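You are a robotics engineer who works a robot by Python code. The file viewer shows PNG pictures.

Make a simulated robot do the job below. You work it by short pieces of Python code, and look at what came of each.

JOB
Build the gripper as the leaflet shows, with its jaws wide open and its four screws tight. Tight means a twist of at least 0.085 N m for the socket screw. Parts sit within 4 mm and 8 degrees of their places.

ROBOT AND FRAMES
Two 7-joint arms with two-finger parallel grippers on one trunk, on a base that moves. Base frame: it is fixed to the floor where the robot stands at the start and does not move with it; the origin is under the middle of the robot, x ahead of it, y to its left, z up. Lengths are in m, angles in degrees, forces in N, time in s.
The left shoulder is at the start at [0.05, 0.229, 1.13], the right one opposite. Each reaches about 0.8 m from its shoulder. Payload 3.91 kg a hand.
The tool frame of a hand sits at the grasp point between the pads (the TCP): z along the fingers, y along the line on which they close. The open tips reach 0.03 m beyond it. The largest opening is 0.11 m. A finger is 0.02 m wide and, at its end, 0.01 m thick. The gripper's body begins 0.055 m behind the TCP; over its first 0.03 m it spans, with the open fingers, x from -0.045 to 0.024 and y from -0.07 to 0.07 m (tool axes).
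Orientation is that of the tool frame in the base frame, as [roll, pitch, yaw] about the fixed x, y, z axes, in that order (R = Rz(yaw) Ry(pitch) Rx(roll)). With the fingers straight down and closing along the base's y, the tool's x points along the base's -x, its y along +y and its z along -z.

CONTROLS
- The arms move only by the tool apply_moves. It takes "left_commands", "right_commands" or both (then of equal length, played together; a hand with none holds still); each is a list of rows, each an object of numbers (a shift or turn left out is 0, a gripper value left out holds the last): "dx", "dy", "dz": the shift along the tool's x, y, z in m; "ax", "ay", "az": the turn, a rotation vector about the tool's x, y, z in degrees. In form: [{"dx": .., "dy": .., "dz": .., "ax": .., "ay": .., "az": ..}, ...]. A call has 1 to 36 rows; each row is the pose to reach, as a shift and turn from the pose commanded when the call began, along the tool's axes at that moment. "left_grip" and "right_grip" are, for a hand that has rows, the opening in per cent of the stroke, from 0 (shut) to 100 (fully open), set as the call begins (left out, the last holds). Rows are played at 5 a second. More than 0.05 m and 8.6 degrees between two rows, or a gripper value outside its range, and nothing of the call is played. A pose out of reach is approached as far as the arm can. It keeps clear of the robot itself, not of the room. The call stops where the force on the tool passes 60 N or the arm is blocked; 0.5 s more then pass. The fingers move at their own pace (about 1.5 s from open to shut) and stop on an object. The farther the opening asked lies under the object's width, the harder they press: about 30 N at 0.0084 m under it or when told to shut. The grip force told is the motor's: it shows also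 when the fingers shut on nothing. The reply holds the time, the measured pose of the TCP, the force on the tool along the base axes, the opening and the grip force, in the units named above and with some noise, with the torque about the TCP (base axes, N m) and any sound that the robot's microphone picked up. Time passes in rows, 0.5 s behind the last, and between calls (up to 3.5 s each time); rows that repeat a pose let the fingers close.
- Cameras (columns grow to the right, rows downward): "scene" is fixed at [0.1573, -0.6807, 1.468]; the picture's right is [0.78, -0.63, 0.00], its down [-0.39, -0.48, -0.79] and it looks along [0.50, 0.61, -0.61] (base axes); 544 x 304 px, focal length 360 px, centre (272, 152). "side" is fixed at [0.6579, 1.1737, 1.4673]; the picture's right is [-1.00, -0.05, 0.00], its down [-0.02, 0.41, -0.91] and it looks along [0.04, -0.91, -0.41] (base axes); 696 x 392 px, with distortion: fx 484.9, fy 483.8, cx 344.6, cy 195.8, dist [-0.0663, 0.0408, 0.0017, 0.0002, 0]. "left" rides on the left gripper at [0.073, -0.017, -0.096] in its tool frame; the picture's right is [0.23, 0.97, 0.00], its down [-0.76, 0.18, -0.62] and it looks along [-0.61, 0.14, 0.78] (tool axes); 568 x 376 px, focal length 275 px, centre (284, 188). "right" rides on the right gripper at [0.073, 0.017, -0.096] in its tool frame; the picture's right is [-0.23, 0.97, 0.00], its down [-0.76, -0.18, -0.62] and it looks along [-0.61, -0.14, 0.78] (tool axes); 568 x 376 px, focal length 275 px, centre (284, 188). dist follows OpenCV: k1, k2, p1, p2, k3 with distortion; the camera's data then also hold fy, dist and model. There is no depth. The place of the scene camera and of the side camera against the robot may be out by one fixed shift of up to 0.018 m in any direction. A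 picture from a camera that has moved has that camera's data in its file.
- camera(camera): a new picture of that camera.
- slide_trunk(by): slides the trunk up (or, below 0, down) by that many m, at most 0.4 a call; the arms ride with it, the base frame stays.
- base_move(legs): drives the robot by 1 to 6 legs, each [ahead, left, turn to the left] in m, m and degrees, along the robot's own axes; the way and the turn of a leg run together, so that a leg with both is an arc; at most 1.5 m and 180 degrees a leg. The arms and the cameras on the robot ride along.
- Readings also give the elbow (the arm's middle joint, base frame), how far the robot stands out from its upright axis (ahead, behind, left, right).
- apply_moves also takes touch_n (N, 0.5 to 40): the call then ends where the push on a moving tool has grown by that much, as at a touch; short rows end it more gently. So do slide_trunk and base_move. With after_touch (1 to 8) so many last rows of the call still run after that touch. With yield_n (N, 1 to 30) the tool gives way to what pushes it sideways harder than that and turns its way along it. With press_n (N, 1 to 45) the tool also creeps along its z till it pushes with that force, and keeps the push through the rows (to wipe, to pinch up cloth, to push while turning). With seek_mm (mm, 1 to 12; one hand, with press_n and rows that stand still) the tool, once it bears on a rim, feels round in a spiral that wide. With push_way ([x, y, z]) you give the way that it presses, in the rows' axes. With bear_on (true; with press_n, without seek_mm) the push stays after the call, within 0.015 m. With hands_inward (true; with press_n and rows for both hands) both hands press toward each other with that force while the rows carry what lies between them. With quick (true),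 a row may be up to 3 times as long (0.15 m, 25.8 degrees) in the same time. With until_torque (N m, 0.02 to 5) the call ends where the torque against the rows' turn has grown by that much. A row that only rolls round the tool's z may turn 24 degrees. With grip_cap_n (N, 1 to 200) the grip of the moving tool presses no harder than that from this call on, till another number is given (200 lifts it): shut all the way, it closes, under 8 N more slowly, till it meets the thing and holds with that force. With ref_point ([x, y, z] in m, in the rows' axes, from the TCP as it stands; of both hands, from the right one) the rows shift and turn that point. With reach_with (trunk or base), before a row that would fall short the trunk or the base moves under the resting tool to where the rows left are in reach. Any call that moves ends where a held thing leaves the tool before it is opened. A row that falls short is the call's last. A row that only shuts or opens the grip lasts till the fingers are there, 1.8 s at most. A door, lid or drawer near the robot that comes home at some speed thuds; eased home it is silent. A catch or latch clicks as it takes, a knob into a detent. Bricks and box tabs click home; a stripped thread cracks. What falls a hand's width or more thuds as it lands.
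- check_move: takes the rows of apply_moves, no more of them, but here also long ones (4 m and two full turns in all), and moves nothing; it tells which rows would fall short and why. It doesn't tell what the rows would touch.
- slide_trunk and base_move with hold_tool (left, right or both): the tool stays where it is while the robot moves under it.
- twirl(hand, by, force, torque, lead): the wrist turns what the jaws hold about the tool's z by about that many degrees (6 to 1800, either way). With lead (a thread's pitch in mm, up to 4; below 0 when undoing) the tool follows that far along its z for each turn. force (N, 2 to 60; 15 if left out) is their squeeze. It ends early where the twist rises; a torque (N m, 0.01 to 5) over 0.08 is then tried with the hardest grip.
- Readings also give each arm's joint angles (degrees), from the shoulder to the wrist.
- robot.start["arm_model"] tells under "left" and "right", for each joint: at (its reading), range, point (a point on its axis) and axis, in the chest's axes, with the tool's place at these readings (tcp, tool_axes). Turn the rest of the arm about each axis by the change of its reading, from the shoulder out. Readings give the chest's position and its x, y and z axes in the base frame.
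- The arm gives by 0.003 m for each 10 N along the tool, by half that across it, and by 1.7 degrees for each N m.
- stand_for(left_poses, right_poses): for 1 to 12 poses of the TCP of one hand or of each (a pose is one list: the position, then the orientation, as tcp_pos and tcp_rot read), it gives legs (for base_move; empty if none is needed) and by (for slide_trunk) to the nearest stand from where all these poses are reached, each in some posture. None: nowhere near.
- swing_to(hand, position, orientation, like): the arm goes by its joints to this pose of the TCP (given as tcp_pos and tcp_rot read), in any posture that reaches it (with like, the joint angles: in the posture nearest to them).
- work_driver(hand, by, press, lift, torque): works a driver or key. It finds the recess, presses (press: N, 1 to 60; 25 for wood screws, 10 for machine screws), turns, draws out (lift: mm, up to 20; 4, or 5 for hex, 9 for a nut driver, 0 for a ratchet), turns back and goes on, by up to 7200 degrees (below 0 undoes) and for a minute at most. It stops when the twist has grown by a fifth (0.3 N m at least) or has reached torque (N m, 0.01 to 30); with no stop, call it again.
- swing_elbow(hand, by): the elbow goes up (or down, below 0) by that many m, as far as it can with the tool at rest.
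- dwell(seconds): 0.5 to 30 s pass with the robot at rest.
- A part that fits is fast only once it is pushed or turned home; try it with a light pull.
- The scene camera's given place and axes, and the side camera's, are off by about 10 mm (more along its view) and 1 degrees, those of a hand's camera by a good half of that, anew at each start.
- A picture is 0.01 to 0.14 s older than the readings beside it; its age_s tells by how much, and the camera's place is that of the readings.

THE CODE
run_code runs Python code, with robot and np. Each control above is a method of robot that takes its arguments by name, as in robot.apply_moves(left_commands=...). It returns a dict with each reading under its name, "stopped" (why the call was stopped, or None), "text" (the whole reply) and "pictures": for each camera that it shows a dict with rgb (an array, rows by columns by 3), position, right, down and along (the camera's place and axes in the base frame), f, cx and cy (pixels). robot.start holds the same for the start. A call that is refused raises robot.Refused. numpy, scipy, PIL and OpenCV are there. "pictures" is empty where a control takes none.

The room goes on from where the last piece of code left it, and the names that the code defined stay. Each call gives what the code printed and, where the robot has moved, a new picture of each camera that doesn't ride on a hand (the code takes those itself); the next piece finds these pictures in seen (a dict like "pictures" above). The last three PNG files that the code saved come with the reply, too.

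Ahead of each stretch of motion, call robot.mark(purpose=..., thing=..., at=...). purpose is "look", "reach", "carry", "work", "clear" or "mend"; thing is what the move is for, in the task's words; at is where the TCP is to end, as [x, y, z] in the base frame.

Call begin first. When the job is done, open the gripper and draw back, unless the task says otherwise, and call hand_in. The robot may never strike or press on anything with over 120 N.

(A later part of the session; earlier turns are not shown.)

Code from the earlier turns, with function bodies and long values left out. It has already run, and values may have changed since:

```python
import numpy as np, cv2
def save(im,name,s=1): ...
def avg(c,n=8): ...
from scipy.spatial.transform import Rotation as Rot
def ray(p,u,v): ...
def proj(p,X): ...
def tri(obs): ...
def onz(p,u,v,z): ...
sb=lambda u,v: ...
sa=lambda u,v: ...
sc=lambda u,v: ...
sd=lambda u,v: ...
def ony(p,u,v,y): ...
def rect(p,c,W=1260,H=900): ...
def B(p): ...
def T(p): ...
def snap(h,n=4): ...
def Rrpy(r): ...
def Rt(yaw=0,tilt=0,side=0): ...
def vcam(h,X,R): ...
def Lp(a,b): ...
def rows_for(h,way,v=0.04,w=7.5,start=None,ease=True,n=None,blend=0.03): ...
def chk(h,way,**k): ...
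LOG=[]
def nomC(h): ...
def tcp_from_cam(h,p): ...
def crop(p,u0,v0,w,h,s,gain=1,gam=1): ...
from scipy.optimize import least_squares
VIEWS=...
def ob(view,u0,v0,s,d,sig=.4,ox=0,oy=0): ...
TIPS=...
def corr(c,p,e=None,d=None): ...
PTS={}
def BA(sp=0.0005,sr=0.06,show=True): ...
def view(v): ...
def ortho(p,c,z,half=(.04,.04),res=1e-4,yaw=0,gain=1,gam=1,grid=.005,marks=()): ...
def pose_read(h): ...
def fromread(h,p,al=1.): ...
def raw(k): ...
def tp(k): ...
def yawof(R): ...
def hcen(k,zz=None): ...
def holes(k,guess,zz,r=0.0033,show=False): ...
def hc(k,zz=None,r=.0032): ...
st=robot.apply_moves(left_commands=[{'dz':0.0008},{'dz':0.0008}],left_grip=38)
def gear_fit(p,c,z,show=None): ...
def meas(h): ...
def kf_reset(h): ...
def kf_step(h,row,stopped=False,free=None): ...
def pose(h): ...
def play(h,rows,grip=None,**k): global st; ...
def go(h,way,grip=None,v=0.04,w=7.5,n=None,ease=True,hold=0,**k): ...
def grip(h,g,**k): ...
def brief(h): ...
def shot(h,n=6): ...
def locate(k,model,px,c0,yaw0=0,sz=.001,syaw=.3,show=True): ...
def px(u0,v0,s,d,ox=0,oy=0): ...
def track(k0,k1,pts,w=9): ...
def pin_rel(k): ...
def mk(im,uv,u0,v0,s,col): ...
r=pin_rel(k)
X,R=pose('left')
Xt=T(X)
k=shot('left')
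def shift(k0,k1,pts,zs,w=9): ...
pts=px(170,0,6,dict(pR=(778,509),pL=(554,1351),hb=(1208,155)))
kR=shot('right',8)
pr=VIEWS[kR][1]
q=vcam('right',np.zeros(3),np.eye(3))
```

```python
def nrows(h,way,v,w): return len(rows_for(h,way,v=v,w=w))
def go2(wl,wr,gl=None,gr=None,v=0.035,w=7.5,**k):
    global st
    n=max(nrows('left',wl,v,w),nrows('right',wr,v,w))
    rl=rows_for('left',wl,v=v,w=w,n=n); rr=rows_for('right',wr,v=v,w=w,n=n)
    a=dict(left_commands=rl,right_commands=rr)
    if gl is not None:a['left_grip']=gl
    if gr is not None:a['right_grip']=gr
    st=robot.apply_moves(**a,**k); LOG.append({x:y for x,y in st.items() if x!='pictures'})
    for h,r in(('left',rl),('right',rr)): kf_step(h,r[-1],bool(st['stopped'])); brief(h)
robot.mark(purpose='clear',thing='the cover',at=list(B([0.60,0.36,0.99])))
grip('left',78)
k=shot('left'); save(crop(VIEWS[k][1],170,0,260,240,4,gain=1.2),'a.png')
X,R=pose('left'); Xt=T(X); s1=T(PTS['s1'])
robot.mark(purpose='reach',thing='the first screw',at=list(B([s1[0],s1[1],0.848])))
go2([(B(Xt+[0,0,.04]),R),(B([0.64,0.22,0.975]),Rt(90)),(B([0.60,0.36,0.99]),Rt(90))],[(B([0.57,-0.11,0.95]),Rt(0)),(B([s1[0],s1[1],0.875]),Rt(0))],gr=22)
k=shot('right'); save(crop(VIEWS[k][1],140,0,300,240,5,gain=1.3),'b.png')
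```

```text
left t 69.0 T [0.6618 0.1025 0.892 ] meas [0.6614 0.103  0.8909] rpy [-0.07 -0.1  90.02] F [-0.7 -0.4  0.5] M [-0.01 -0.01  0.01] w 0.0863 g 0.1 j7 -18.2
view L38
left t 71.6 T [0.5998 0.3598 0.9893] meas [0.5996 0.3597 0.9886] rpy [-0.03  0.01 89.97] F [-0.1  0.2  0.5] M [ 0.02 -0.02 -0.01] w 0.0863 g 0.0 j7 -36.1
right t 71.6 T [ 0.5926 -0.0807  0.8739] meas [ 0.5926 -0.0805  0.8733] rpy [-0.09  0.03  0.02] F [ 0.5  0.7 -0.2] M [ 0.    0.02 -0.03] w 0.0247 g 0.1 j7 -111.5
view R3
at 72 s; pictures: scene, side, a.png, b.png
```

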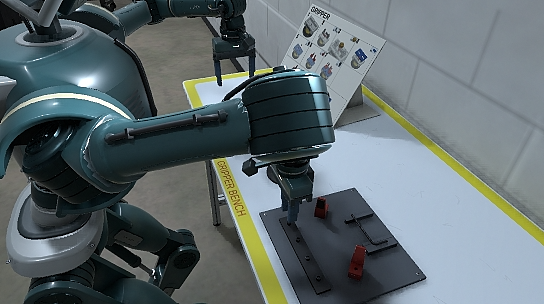

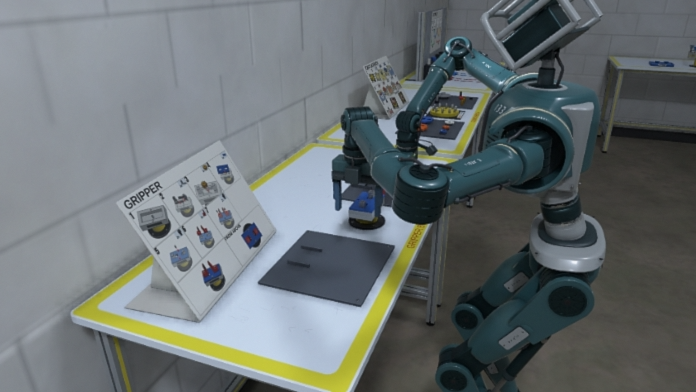

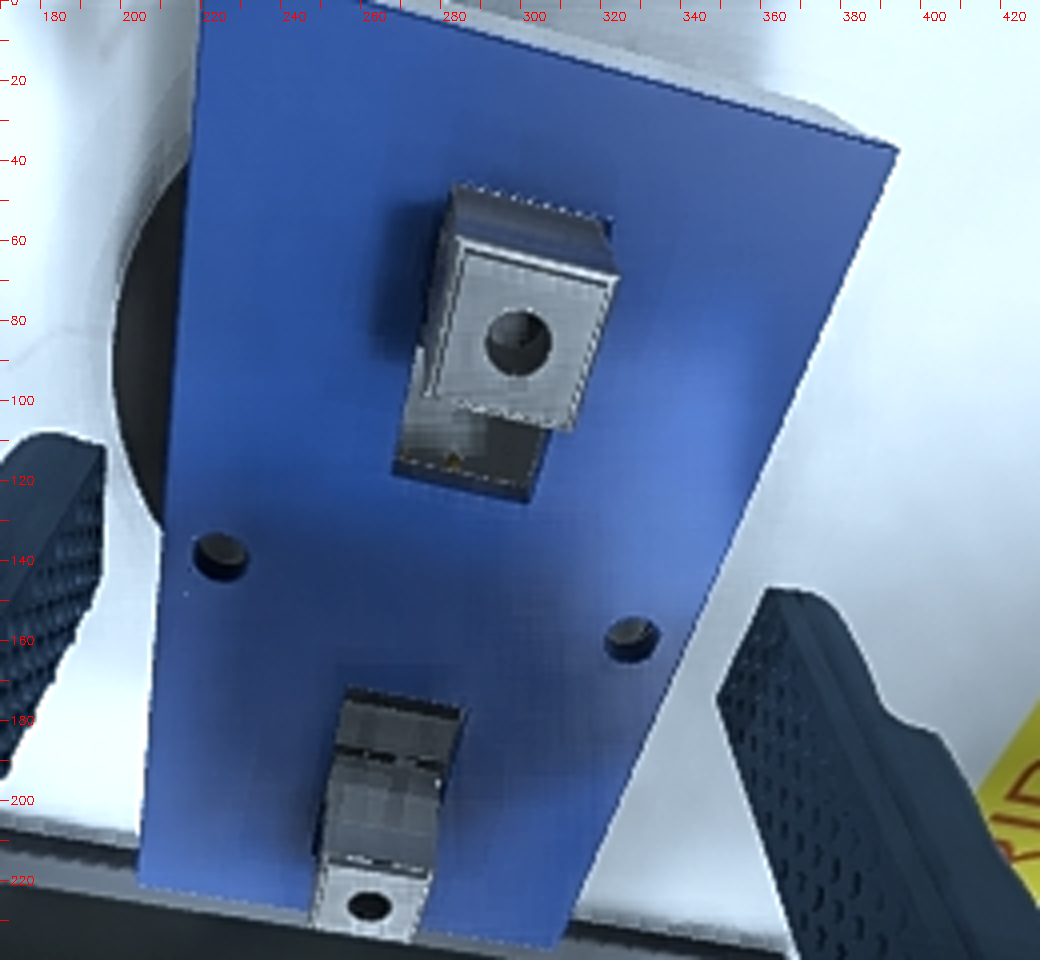

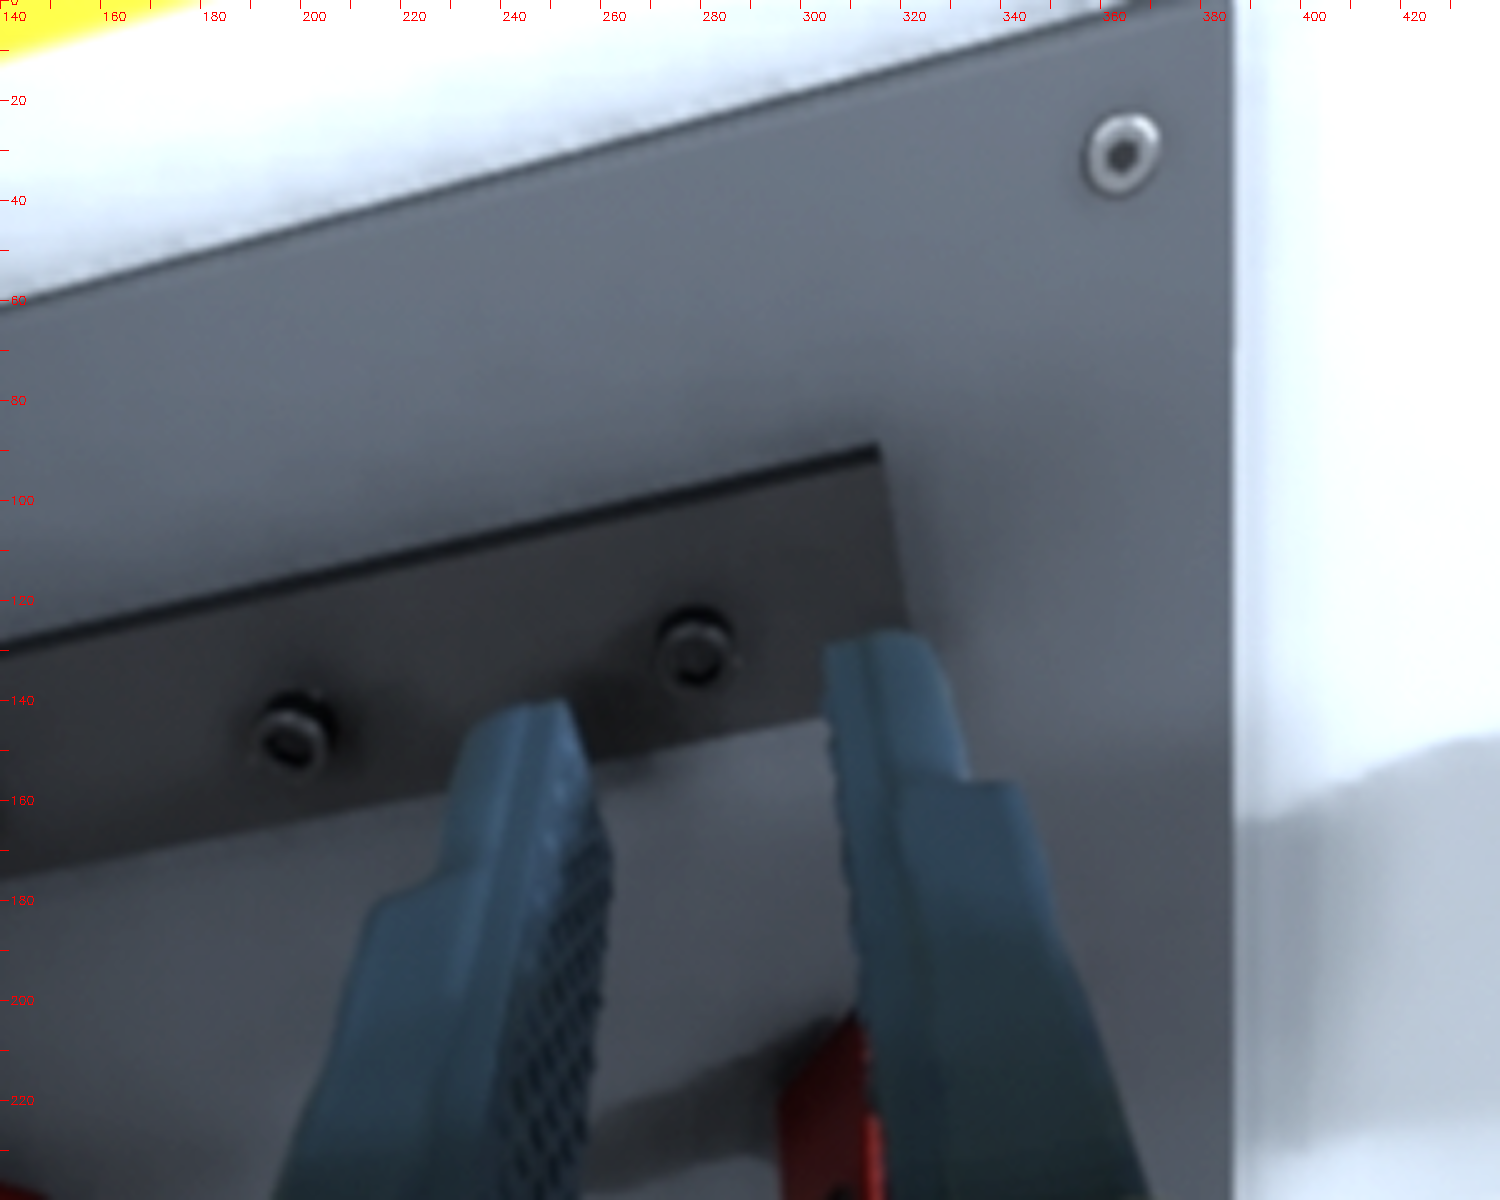

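```python
p=avg('right',16); VIEWS['R3'][1]['rgb']=p['rgb']
save(crop(VIEWS['R3'][1],180,85,150,90,10,gain=3.0),'a.png')
```

```text
at 72 s; pictures: a.png
```

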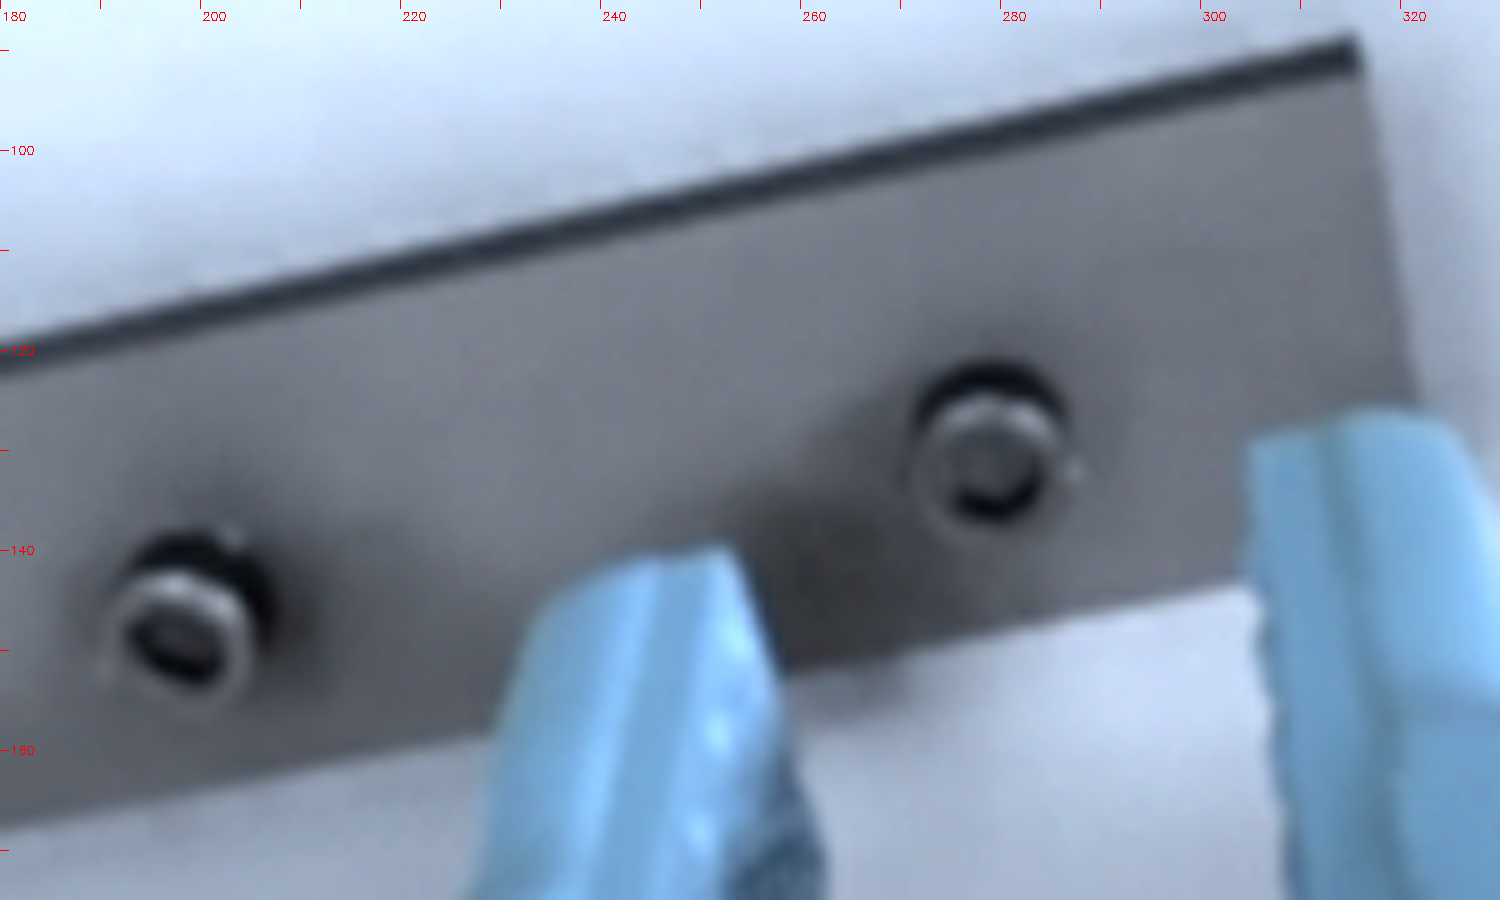

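```python
ob('R3',180,85,10,dict(s1=(992,470),s2=(178,648),st1=(1362,72)),sig=.4); ob('R3',140,0,5,dict(nnl=(1122,155)),sig=.3)
ob('R2',240,50,5,dict(st1=(838,210)),sig=.6)
TIPS['right']+=[((.01,-.01235),(180+730/10,85+543/10)),((.01,.01235),(180+1247/10,85+440/10)),((-.01,-.01235),(140+612/5,855/5))]
BA(sp=.0005,sr=.05)
for n in ('s1','s2','s3','s4','nnl','st1'): print(n,T(PTS[n]))
s1=T(onz(raw('R3'),180+99.2,85+47.0,T(PTS['s1'])[2])); print(s1)
save(ortho(raw('R3'),s1,s1[2],(.015,.015),res=4e-5,gain=3),'a.png')
```

```text
cost 130.6666218814763 232 tip [-0.0004 -0.0002]
left [ 1.9  3.2 -2. ] [0.27 0.23 0.15] +- [0.3 0.7 0.8] [0.1  0.08 0.07]
right [ 0.4 -0.9  6.9] [ 0.18  0.18 -0.2 ] +- [0.4 0.7 0.9] [0.15 0.12 0.11]
scene [-1.6 11.5 28.7] [ 0.38 -0.41 -0.57] +- [3.4 4.2 3.2] [0.24 0.2  0.23]
side [-4.4  3.2 -8.7] [-0.33 -0.09  0.85] +- [8.8 9.1 8.8] [0.41 0.38 0.59]
{'D': [0.0, 0.0, 0.0], 'L0': [0.3, 0.2, -0.3], 'L1': [0.3, 0.2, 0.3], 'L11': [0.0, -0.1, -0.1], 'L12': [-0.4, -0.5, 0.0], 'L14': [0.0, 0.1, -0.4], 'L21': [0.5, -0.1, 0.2], 'L29': [0.6, -0.1, -0.2], 'L3': [-0.3, 0.7, -0.1], 'L34': [0.1, -0.0, -0.0], 'L4': [-0.6, 0.5, 0.7], 'L5': [0.1, -0.3, -0.1], 'L7': [-0.6, -0.4, -0.1], 'L8': [0.4, -0.6, -0.0], 'R2': [-0.0, -0.2, -0.1], 'R3': [-0.3, 1.2, 0.1], 'S': [0.0, 0.0, -0.0]}
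s1 [ 0.593  -0.0818  0.8203]
s2 [ 0.5934 -0.1322  0.8204]
s3 [ 0.5933 -0.1819  0.821 ]
s4 [ 0.5932 -0.2314  0.8187]
nnl [ 0.5548 -0.0293  0.8071]
st1 [ 0.5789 -0.0575  0.8098]
[ 0.5936 -0.0831  0.8203]
at 72 s; pictures: a.png
```

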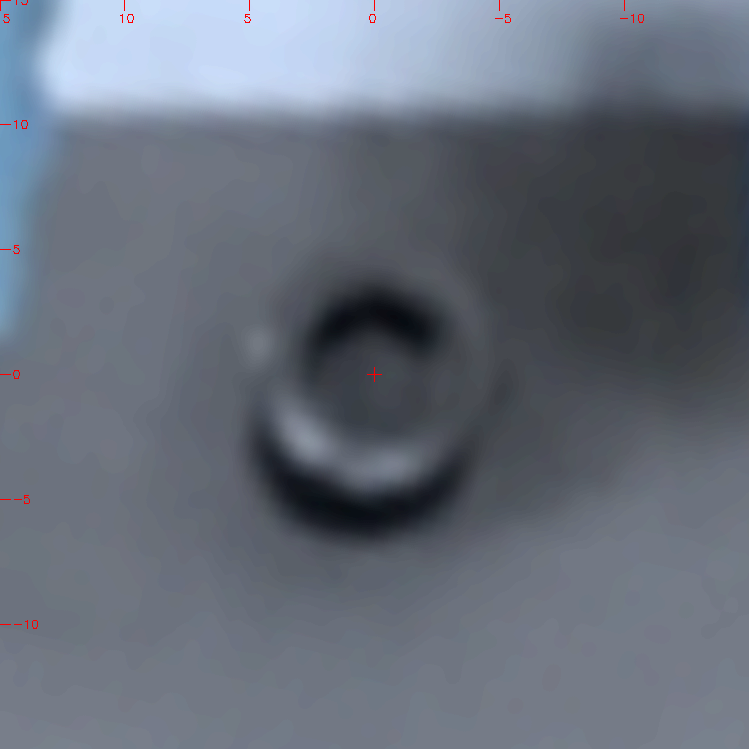

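```python
go('right',[(B([s1[0],s1[1],0.862]),Rt(0)),(B([s1[0],s1[1],0.849]),Rt(0))],v=0.01)
k=shot('right',12); X,R=pose('right')
save(np.hstack([ortho(raw(k),T(X),s1[2],(.015,.015),res=4e-5,gain=3),crop(VIEWS[k][1],245,115,75,75,10,gain=2.5)]),'a.png')
```

```text
right t 72.9 T [ 0.5939 -0.0836  0.8496] meas [ 0.5944 -0.0844  0.8504] rpy [-0.08  0.02  0.06] F [ 0.2 -0.3  0. ] M [ 0.    0.   -0.01] w 0.0247 g 0.0 j7 -110.5
view R4
Traceback (most recent call last):
  File "code68", line 4, in <module>
    save(np.hstack([ortho(raw(k),T(X),s1[2],(.015,.015),res=4e-5,gain=3),crop(VIEWS[k][1],245,115,75,75,10,gain=2.5)]),'a.png')
         ~~~~~~~~~^^^^^^^^^^^^^^^^^^^^^^^^^^^^^^^^^^^^^^^^^^^^^^^^^^^^^^^^^^^^^^^^^^^^^^^^^^^^^^^^^^^^^^^^^^^^^^^^^^^^
ValueError: all the input array dimensions except for the concatenation axis must match exactly, but along dimension 0, the array at index 0 has size 749 and the array at index 1 has size 750
at 73 s; pictures: scene, side
```

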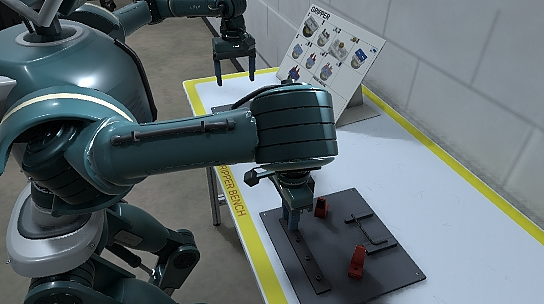

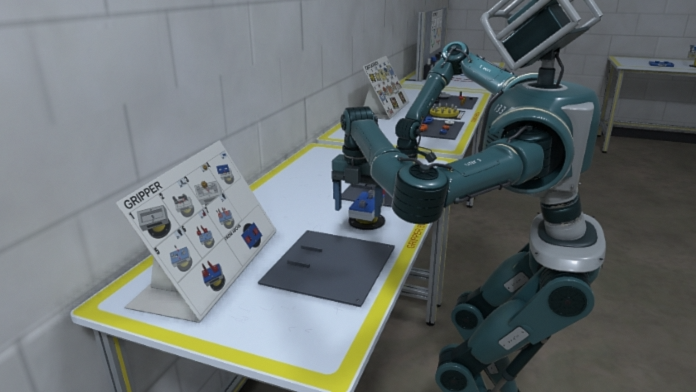

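```python
def hs(*ims):
    H=max(i.shape[0] for i in ims); return np.hstack([np.pad(i,((0,H-i.shape[0]),(0,0),(0,0))) for i in ims])
def screwview(k,z,name='a.png',gain=2.5):
    X,R=tp(k); save(hs(ortho(raw(k),T(X),z,(.015,.015),res=4e-5,gain=gain,yaw=yawof(R)),crop(VIEWS[k][1],245,115,75,75,10,gain=gain)),name)
screwview(k,s1[2])
```

```text
at 73 s; pictures: a.png
```

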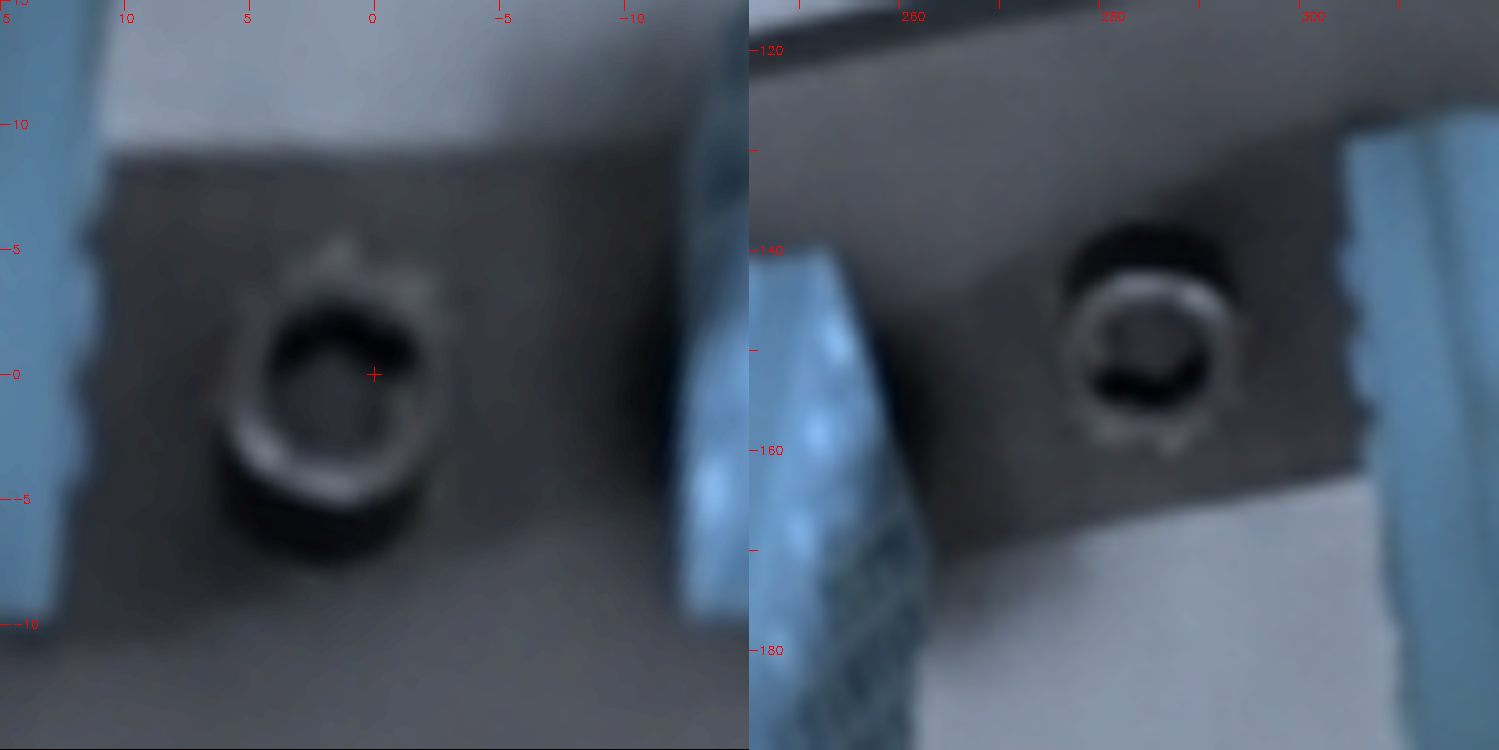

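```python
X,R=pose('right'); Xt=T(X)
go('right',[(B(Xt+[-.0004,.0013,-.0014]),R)],n=2,ease=False)
grip('right',0,grip_cap_n=20)
k=shot('right',12); screwview(k,s1[2])
```

```text
right t 73.5 T [ 0.5931 -0.0827  0.8488] meas [ 0.5922 -0.0837  0.8503] rpy [ 0.02 -0.03  0.07] F [ 0.5 -0.4  0.3] M [-0.04 -0.01 -0.01] w 0.0247 g 0.1 j7 -110.4
right t 74.6 T [ 0.5931 -0.0827  0.8488] meas [ 0.5923 -0.0836  0.8505] rpy [ 0.02 -0.03  0.07] F [-0.2 -0.2  0.6] M [ 0.   -0.01  0.01] w 0.0081 g 18.1 j7 -110.4
view R5
at 75 s; pictures: scene, side, a.png
```

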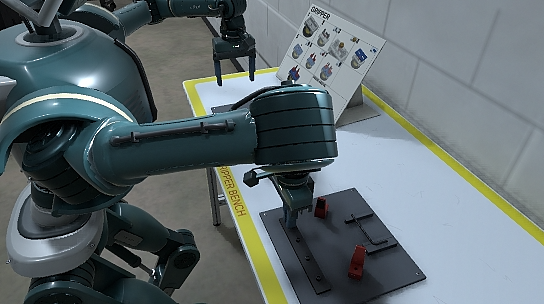

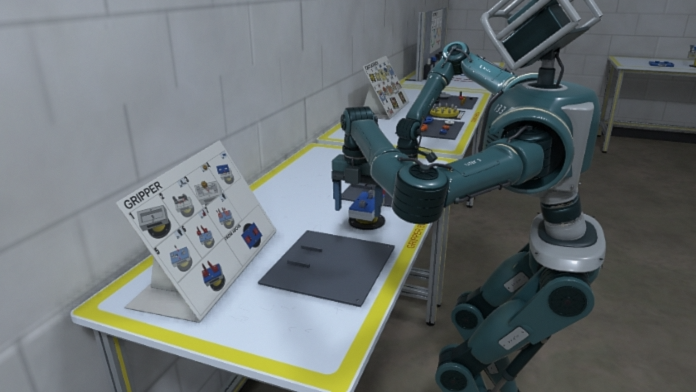

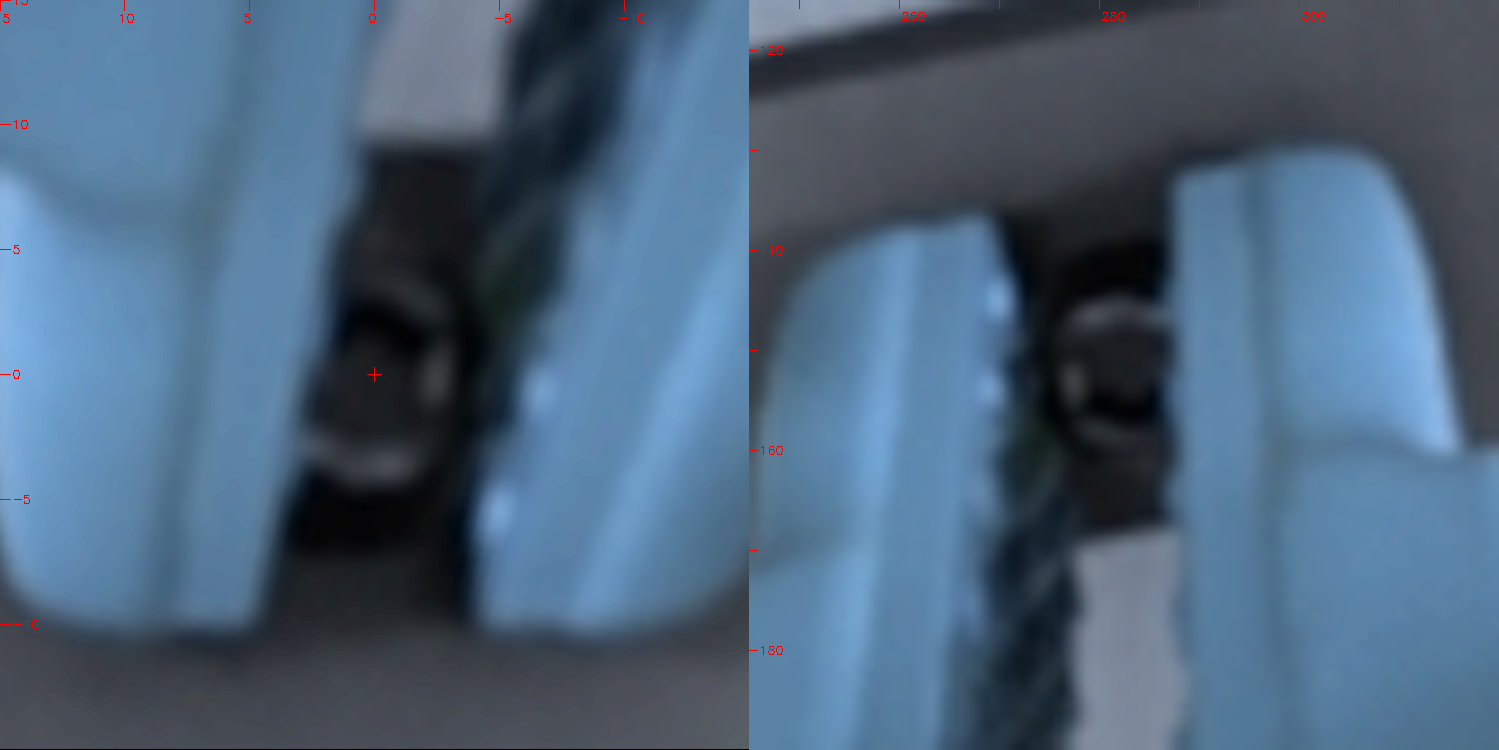

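```python
X,R=pose('right'); Xt=T(X); hf=np.array([0.6894,0.1030,0.8642])
robot.mark(purpose='carry',thing='the first screw',at=list(B([hf[0],hf[1],0.902])))
go('right',[(B(Xt+[0,0,.012]),R)],v=0.005,ease=False)
go('right',[(B(Xt+[0.003,0.005,.05]),R),(B([0.625,-0.01,0.94]),Rt(0)),(B([hf[0]-.003,hf[1]-.01,0.938]),Rt(0)),(B([hf[0],hf[1],0.918]),Rt(0))],v=0.03)
k=shot('right',12); save(crop(VIEWS[k][1],140,0,300,240,5,gain=1.5),'a.png'); save(crop(VIEWS[k][1],245,105,75,75,12,gain=2),'b.png')
```

```text
right t 75.4 T [ 0.5933 -0.0826  0.8609] meas [ 0.5938 -0.0821  0.8609] rpy [ 0.09 -0.09  0.05] F [-0.3 -0.2  0.5] M [0.   0.   0.03] w 0.0081 g 18.5 j7 -111.0
  large innovation [-0.0791 -0.1491 -0.0006]
right t 76.7 T [ 0.6143 -0.0386  0.9174] meas [ 0.6103 -0.0461  0.9174] rpy [ 0.05 -0.03  0.01] F [-0.4  0.1 -0.1] M [0.06 0.05 0.02] w 0.0081 g 17.9 j7 -111.2
   ['right hand out of reach, approached as far as the arm can: row 4 (row 4: joint 1, 2 at its end (1 is at the shoulder); short by 0.026 m and 0.0 degrees)']
view R6
at 77 s; pictures: scene, side, a.png, b.png
```

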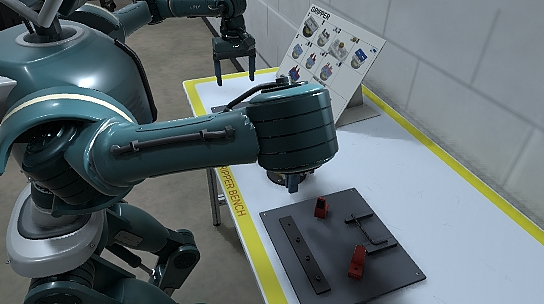

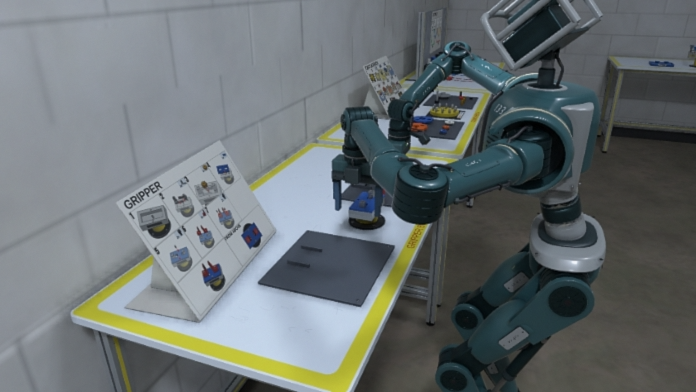

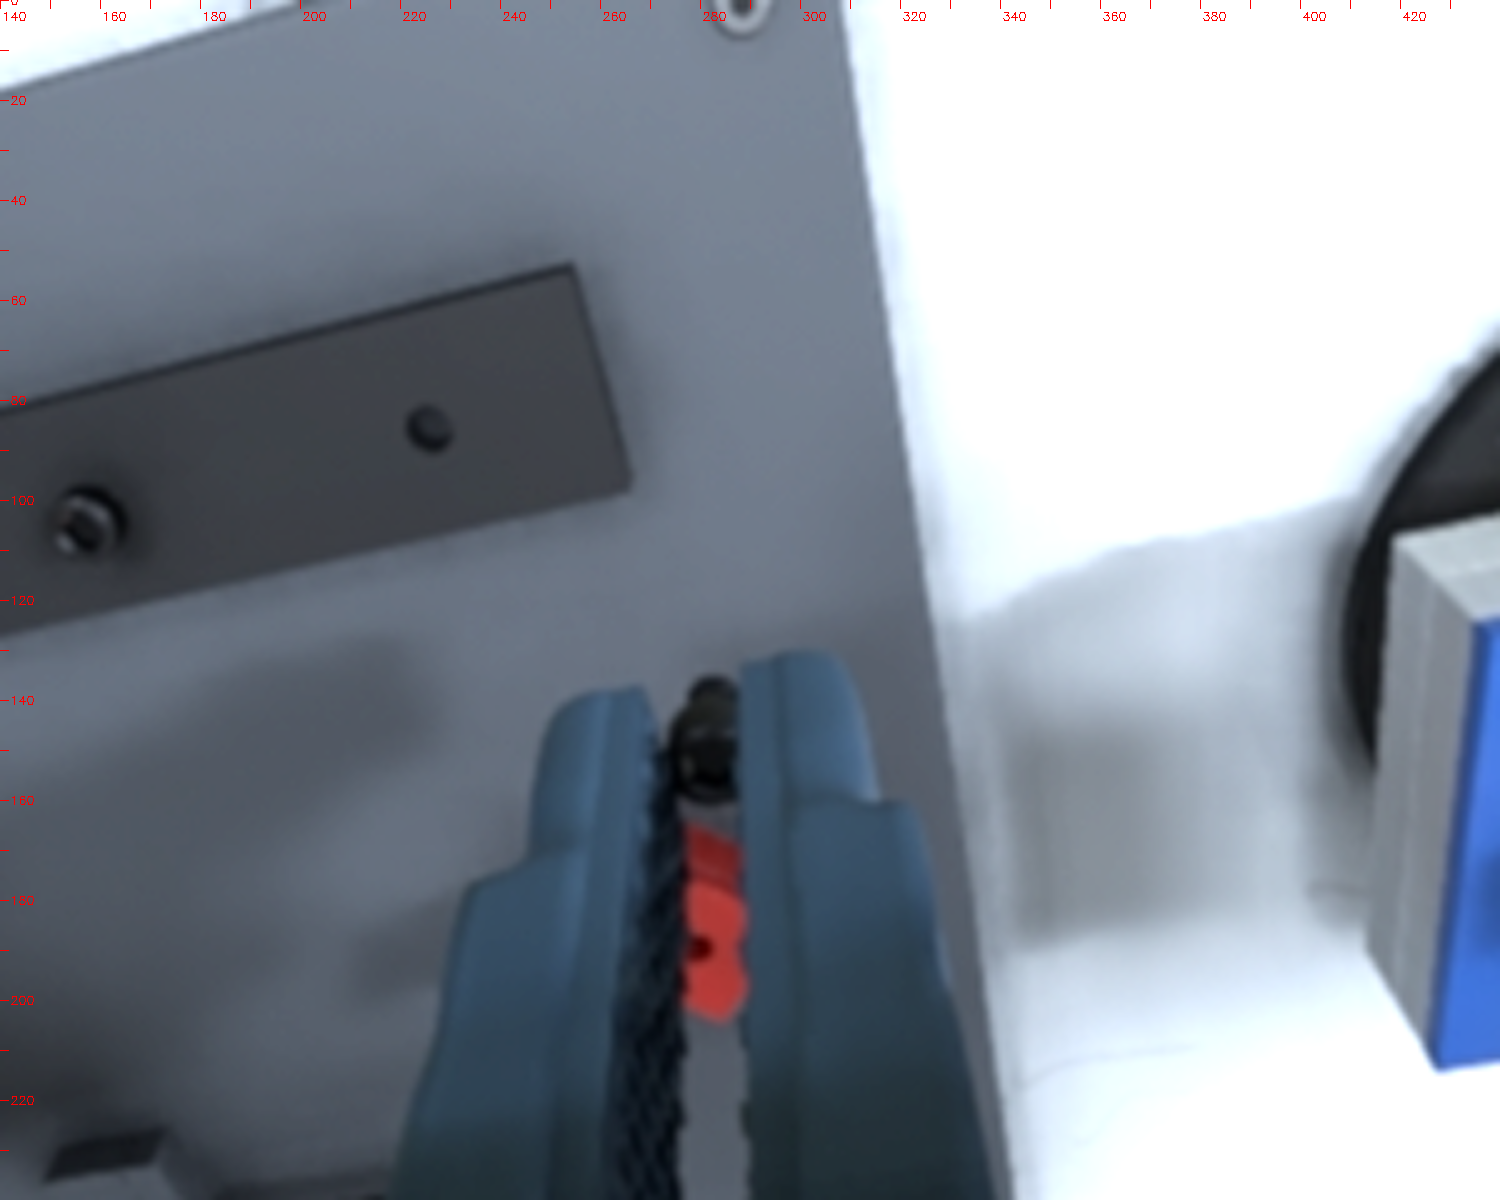

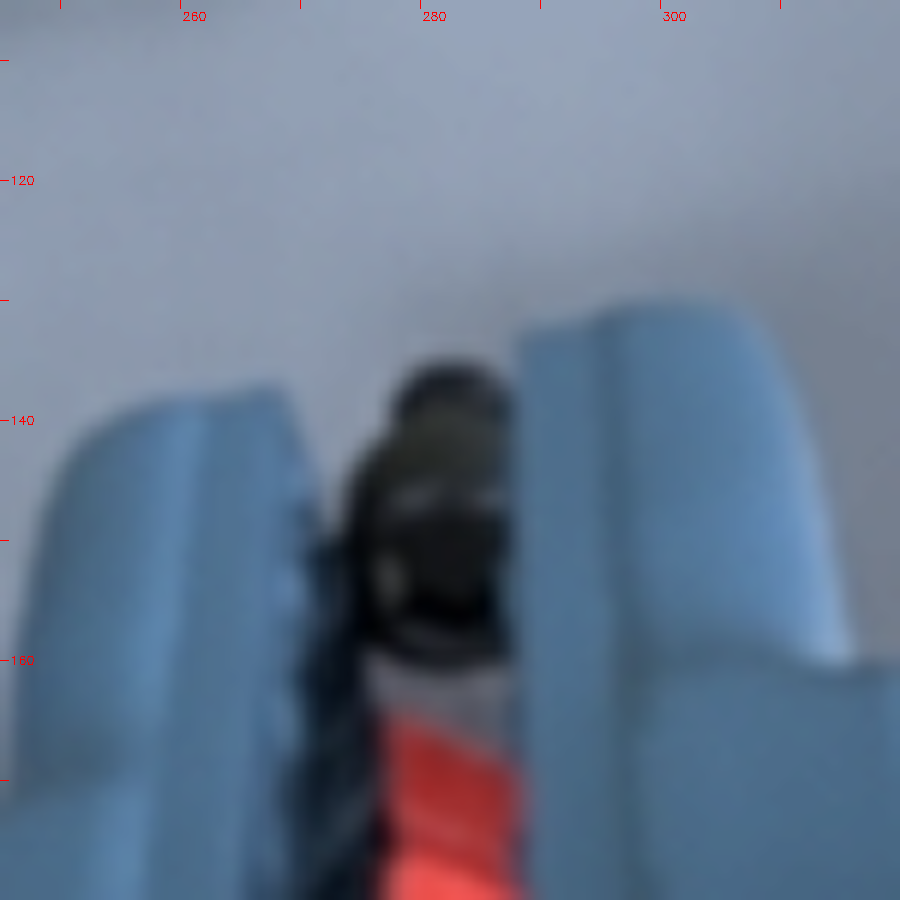

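```python
kf_reset('right')
print(st['text'])
AM=robot.start['arm_model']
def fk(h,q,full=False):
    m=AM[h]; Rm=np.eye(3); t=np.zeros(3); pts=[]
    for i in range(7):
        a=np.array(m['axis'][i],float); a/=np.linalg.norm(a); p=np.array(m['point'][i])
        pts.append(Rm@p+t)
        Ri=Rot.from_rotvec(a*np.radians(q[i]-m['at'][i])).as_matrix(); t=Rm@(p-Ri@p)+t; Rm=Rm@Ri
    X=Rm@np.array(m['tcp'])+t; R=Rm@np.array(m['tool_axes']).T
    C=np.array(st['chest axes']).T; c=np.array(st['chest position'])
    if full: return C@X+c,C@R,np.array([C@p+c for p in pts])
    return C@X+c,C@R
for h in('left','right'):
    X,R,pts=fk(h,st[h+'_joint angles'],True); print(h,X,st[h+'_tcp_pos'],pts[3],st[h+'_elbow'])
def ik(h,X,R,q0,reg=1e-4):
    lo,hi=np.array(AM[h]['range']).T
    def f(q):
        x,r=fk(h,q); return np.r_[(x-X)*100,Rot.from_matrix(R.T@r).as_rotvec()*20,(q-q0)*reg]
    s=least_squares(f,np.clip(q0,lo+1,hi-1),bounds=(lo,hi)); return s.x,np.linalg.norm(s.fun[:6])
rng=np.random.default_rng(0); lo,hi=np.array(AM['right']['range']).T
for name,Xg in (('here',pose('right')[0]),('far hole',B([hf[0],hf[1],0.905]))):
    sol=[]
    for i in range(40):
        q,e=ik('right',Xg,Rt(0),rng.uniform(lo,hi))
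        if e<.02: sol.append(q)
    sol.sort(key=lambda q:q[0]); print(name)
    for q in sol: print(q.round(0),T(fk('right',q,True)[2][3]).round(2))
```

```text
clock: 76.7
left_tcp_pos: [0.6817, 0.1541, 0.988]
left_tcp_rot: [-179.9, 0.1, -108.1]
left_wrist_force: [0.1, -0.8, -0.3]
left_ft_torque: [0.0, 0.0, -0.01]
left_width: 0.0863
left_gripper_force: 0.2
left_joint angles: [86.6, 62.4, -77.2, 116.0, -87.2, 99.5, -36.0]
left_elbow: [0.5743, 0.4286, 1.1279]
right_tcp_pos: [0.5653, -0.2345, 0.9175]
right_tcp_rot: [179.9, 0.1, 161.8]
right_wrist_force: [-0.4, 0.2, -0.1]
right_ft_torque: [0.07, 0.03, 0.02]
right_width: 0.0081
right_gripper_force: 17.9
right_joint angles: [-66.1, 146.6, 55.9, 111.3, -77.5, 64.4, -111.2]
right_elbow: [0.3767, -0.4324, 1.2319]
right hand out of reach, approached as far as the arm can: row 4 (row 4: joint 1, 2 at its end (1 is at the shoulder); short by 0.026 m and 0.0 degrees)
right joints allow a turn about the tool's z of: [280.0, -60.0]
trunk travel left (down, up): [-0.355, 0.148]
robot x, y, heading: [0.2189, 0.0262, -18.6]
stands out: [0.461, 0.295, 0.56, 0.456]
chest position: [0.2159, 0.0291, 1.134]
chest axes: [[0.9482, -0.3177, 0.0], [0.3177, 0.9482, -0.0001], [0.0, 0.0001, 1.0]]
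left [0.6827 0.156  0.9893] [0.6817, 0.1541, 0.988] [0.573  0.4312 1.1289] [0.5743, 0.4286, 1.1279]
right [ 0.5663 -0.2329  0.9177] [0.5653, -0.2345, 0.9175] [ 0.3773 -0.4319  1.2324] [0.3767, -0.4324, 1.2319]
here
[-66. 147.  56. 111. 103. -64.  69.] [ 0.49 -0.29  1.23]
[ -66.  147.   55.  111.  -77.   64. -111.] [ 0.49 -0.29  1.23]
[ -65.  147.   55.  111.  -77.   64. -112.] [ 0.49 -0.29  1.24]
[  55.   32.  -52.  111.   67. -115.   64.] [ 0.47 -0.29  0.99]
[  55.   32.  -52.  111.   67. -115.   64.] [ 0.47 -0.29  0.99]
[  55.   32.  -52.  111.   67. -115.   64.] [ 0.47 -0.29  0.99]
[  55.   32.  -52.  111.   67. -115.   64.] [ 0.47 -0.29  0.99]
[  55.   32.  -52.  111. -113.  115. -116.] [ 0.47 -0.29  0.99]
[  58.   34.  -56.  111.   69. -112.   65.] [ 0.48 -0.29  1.  ]
[  68.   38.  -69.  111.   77. -103.   68.] [ 0.48 -0.31  1.05]
[  75.   40.  -77.  111. -100.   97. -111.] [ 0.49 -0.32  1.07]
[  76.   40.  -79.  111.  -99.   96. -110.] [ 0.49 -0.32  1.08]
[ 85.  41. -89. 111.  85. -90.  70.] [ 0.49 -0.32  1.11]
[  94.   40. -100.  111.   90.  -82.   71.] [ 0.49 -0.32  1.15]
[ 104.   38. -112.  111.  -84.   74. -110.] [ 0.49 -0.31  1.19]
[ 108.   36. -117.  111.  -81.   70. -110.] [ 0.49 -0.3   1.21]
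far hole
[  58.   -1.  -49.   76.   44. -115.   54.] [ 0.51 -0.11  0.98]
[  58.   -1.  -49.   76.   44. -115.   54.] [ 0.51 -0.11  0.98]
[  58.   -1.  -49.   76.   44. -115.   54.] [ 0.51 -0.11  0.98]
[  58.   -1.  -49.   76.   44. -115.   54.] [ 0.51 -0.11  0.98]
[  58.   -1.  -49.   76.   44. -115.   54.] [ 0.51 -0.11  0.98]
[  67.    5.  -64.   76.   61. -106.   61.] [ 0.53 -0.14  1.02]
[  69.    5.  -66.   76. -117.  105. -118.] [ 0.54 -0.15  1.03]
[ 90.   9. -97.  76.  92. -83.  67.] [ 0.55 -0.16  1.13]
[  97.    7. -107.   76.  -79.   76. -114.] [ 0.55 -0.16  1.16]
[  98.    7. -109.   76.  102.  -75.   66.] [ 0.55 -0.15  1.17]
[  99.    6. -110.   76.  -76.   74. -114.] [ 0.55 -0.15  1.18]
[ 101.    6. -114.   76.  107.  -71.   65.] [ 0.55 -0.15  1.19]
[ 108.    2. -124.   76.  -62.   64. -118.] [ 0.54 -0.13  1.22]
[ 108.    2. -125.   76.  119.  -64.   61.] [ 0.54 -0.13  1.22]
[ 116.   -5. -139.   76.  -43.   55. -126.] [ 0.53 -0.09  1.26]
[ 119.   -9. -145.   76.  -34.   52. -131.] [ 0.52 -0.07  1.27]
at 77 s; pictures: none, as the robot has not moved
```

```python
q0=np.array(st['right_joint angles'])
def best_q(h,X,R,qh,reg=2e-3):
    q,e=ik(h,X,R,np.array(qh,float),reg); q,e=ik(h,X,R,q,1e-5); return q,e
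def showpath(h,qa,qb,n=9):
    Xa=fk(h,qa)[0];Xb=fk(h,qb)[0];d=(Xb-Xa)/max(np.linalg.norm(Xb-Xa),1e-6)
    for f in np.linspace(0,1,n):
        X,R,pts=fk(h,qa+(qb-qa)*f,True); r=X-Xa; s=np.clip(r@d,0,np.linalg.norm(Xb-Xa))
        print(round(f,2),T(X).round(3),'off',round(np.linalg.norm(r-s*d),3),'tilt',round(np.degrees(np.arccos(-R[2,2]))),'elbow',T(pts[3]).round(2))
for tgt in ([0.689,0.103,0.97],[0.60,-0.05,1.0],[0.56,-0.25,1.0]):
    qb,e=best_q('right',B(tgt),Rt(0),[90,25,-95,95,-88,85,-112]); print(tgt,qb.round(0),e); showpath('right',q0,qb)
r=robot.check_move(right_commands=rows_for('right',[(B([0.61,-0.046,0.94]),Rt(0)),(B([hf[0],hf[1],0.94]),Rt(0))])); print(r['text'])
```

```text
[0.689, 0.103, 0.97] [  95.    9.  -92.   76.  -85.   90. -113.] 2.0444597861265626e-12
0.0 [ 0.611 -0.044  0.918] off 0.0 tilt 0 elbow [ 0.49 -0.29  1.23]
0.12 [ 0.657 -0.224  0.977] off 0.195 tilt 10 elbow [ 0.4  -0.37  1.27]
0.25 [ 0.628 -0.356  0.991] off 0.321 tilt 10 elbow [ 0.31 -0.42  1.24]
0.38 [ 0.595 -0.4    0.943] off 0.357 tilt 11 elbow [ 0.27 -0.44  1.16]
0.5 [ 0.605 -0.349  0.877] off 0.307 tilt 23 elbow [ 0.28 -0.44  1.07]
0.62 [ 0.648 -0.229  0.849] off 0.2 tilt 33 elbow [ 0.35 -0.4   1.01]
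0.75 [ 0.684 -0.087  0.872] off 0.096 tilt 35 elbow [ 0.44 -0.34  1.01]
0.88 [0.691 0.033 0.92 ] off 0.045 tilt 23 elbow [ 0.52 -0.26  1.06]
code73:9: RuntimeWarning: invalid value encountered in arccos
  print(round(f,2),T(X).round(3),'off',round(np.linalg.norm(r-s*d),3),'tilt',round(np.degrees(np.arccos(-R[2,2]))),'elbow',T(pts[3]).round(2))
Traceback (most recent call last):
  File "code73", line 11, in <module>
    qb,e=best_q('right',B(tgt),Rt(0),[90,25,-95,95,-88,85,-112]); print(tgt,qb.round(0),e); showpath('right',q0,qb)
                                                                                            ~~~~~~~~^^^^^^^^^^^^^^^
  File "code73", line 9, in showpath
    print(round(f,2),T(X).round(3),'off',round(np.linalg.norm(r-s*d),3),'tilt',round(np.degrees(np.arccos(-R[2,2]))),'elbow',T(pts[3]).round(2))
                                                                               ~~~~~^^^^^^^^^^^^^^^^^^^^^^^^^^^^^^^^
ValueError: cannot convert float NaN to integer
at 77 s; pictures: none, as the robot has not moved
```

```python
def pathinfo(h,qa,qb,n=21):
    Ps=[];tl=[]
    for f in np.linspace(0,1,n):
        X,R=fk(h,qa+(qb-qa)*f); Ps.append(T(X)); tl.append(np.degrees(np.arccos(np.clip(-R[2,2],-1,1))))
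    Ps=np.array(Ps); d=Ps[-1]-Ps[0]; L=np.linalg.norm(d); d/=L; r=Ps-Ps[0]; s=np.clip(r@d,0,L)
    return Ps,np.linalg.norm(r-np.outer(s,d),axis=1).max(),max(tl),np.linalg.norm(np.diff(Ps,axis=0),axis=1).sum()
res=[]
for u in (0.52,0.58,0.64):
  for v in (-.15,-.22,-.29):
    for z in (0.97,1.03):
      for q1 in (45,65,85,105):
        q,e=best_q('right',B([u,v,z]),Rt(0),[q1,60,-q1,110,-85,90,-120],reg=5e-3)
        if e>.01 or q[1]>88: continue
        Ps,off,tl,L=pathinfo('right',q0,q)
        res.append((L+np.linalg.norm(Ps[-1]-[.689,.103,.94]),off,tl,Ps[1:,2].min(),(u,v,z),q.round(0)))
res.sort(key=lambda r:r[0])
for r_ in [r for r in res if r[1]<.19 and r[3]>.93][:14]: print(np.round(r_[:4],3),r_[4],r_[5])
print('---')
for r_ in res[:5]: print(np.round(r_[:4],3),r_[4],r_[5])
```

```text
[ 0.822  0.17  14.101  0.935] (0.52, -0.15, 0.97) [  57.   61.  -47.  134.  -92.  110. -114.]
[ 0.826  0.163 13.042  0.939] (0.52, -0.15, 1.03) [  70.   60.  -48.  131.  -81.  115. -111.]
[ 0.83   0.113 15.92   0.934] (0.52, -0.22, 0.97) [  51.   76.  -41.  131.  -90.  103. -129.]
[ 0.834  0.167 13.517  0.94 ] (0.52, -0.15, 1.03) [  80.   63.  -59.  131.  -79.  109. -112.]
[ 0.835  0.176 14.681  0.936] (0.52, -0.15, 0.97) [  72.   66.  -64.  134.  -89.  102. -114.]
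[ 0.838  0.103 15.115  0.938] (0.52, -0.22, 1.03) [  60.   73.  -37.  129.  -82.  114. -127.]
[ 0.852  0.175 14.1    0.941] (0.52, -0.15, 1.03) [  96.   66.  -78.  131.  -76.  102. -114.]
[ 0.855  0.185 15.215  0.937] (0.52, -0.15, 0.97) [  89.   68.  -83.  134.  -86.   95. -114.]
[ 0.864  0.114 16.232  0.939] (0.52, -0.22, 1.03) [  76.   77.  -56.  129.  -79.  108. -128.]
[ 0.866  0.127 17.224  0.935] (0.52, -0.22, 0.97) [  69.   79.  -62.  131.  -88.   98. -130.]
[ 0.874  0.183 15.902  0.942] (0.52, -0.15, 1.03) [ 114.   66.  -98.  131.  -73.   95. -116.]
[ 0.882  0.148 16.483  0.936] (0.58, -0.22, 0.97) [  57.   66.  -46.  118.  -95.  108. -134.]
[ 0.882  0.077 17.527  0.937] (0.52, -0.29, 1.03) [  54.   86.  -35.  123.  -81.  107. -144.]
[ 0.893  0.144 16.047  0.94 ] (0.58, -0.22, 1.03) [  68.   65.  -47.  116.  -88.  115. -132.]
---
[ 0.822  0.17  14.101  0.935] (0.52, -0.15, 0.97) [  57.   61.  -47.  134.  -92.  110. -114.]
[ 0.826  0.163 13.042  0.939] (0.52, -0.15, 1.03) [  70.   60.  -48.  131.  -81.  115. -111.]
[ 0.83   0.113 15.92   0.934] (0.52, -0.22, 0.97) [  51.   76.  -41.  131.  -90.  103. -129.]
[ 0.834  0.167 13.517  0.94 ] (0.52, -0.15, 1.03) [  80.   63.  -59.  131.  -79.  109. -112.]
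[ 0.835  0.176 14.681  0.936] (0.52, -0.15, 0.97) [  72.   66.  -64.  134.  -89.  102. -114.]
at 77 s; pictures: none, as the robot has not moved
```

```python
def rpy(R): return [float(x) for x in Rot.from_matrix(R).as_euler('xyz',degrees=True)]
Xs=B([0.525,-0.16,0.975]); q,e=best_q('right',Xs,Rt(0),[75,66,-66,133,-89,100,-115]); print(q.round(0),pathinfo('right',q0,q)[1:])
robot.mark(purpose='mend',thing="the right arm's posture, with the first screw",at=list(Xs))
st=robot.swing_to(hand='right',position=[float(x) for x in Xs],orientation=rpy(Rt(0)),like=[float(x) for x in q])
kf_reset('right'); brief('right'); print(st['right_joint angles'],st['stopped'])
way=[(B([0.63,0.01,0.96]),Rt(0)),(B([hf[0]-.003,hf[1]-.008,0.94]),Rt(0)),(B([hf[0],hf[1],0.918]),Rt(0))]
r=chk('right',way)
```

```text
[  75.   68.  -66.  132.  -88.  101. -116.] (np.float64(0.17037844242298095), np.float64(15.029454449857948), np.float64(0.5290125621033743))
right t 81.8 T [ 0.5248 -0.1608  0.9739] meas [ 0.5248 -0.1608  0.9739] rpy [-0.09 -0.01 -0.08] F [-0.3  0.4  0. ] M [-0.03 -0.01  0.03] w 0.0081 g 18.8 j7 -116.2
[70.2, 66.5, -62.0, 132.4, -89.3, 102.4, -116.2] None
every row is in reach
at 82 s; pictures: scene, side
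```

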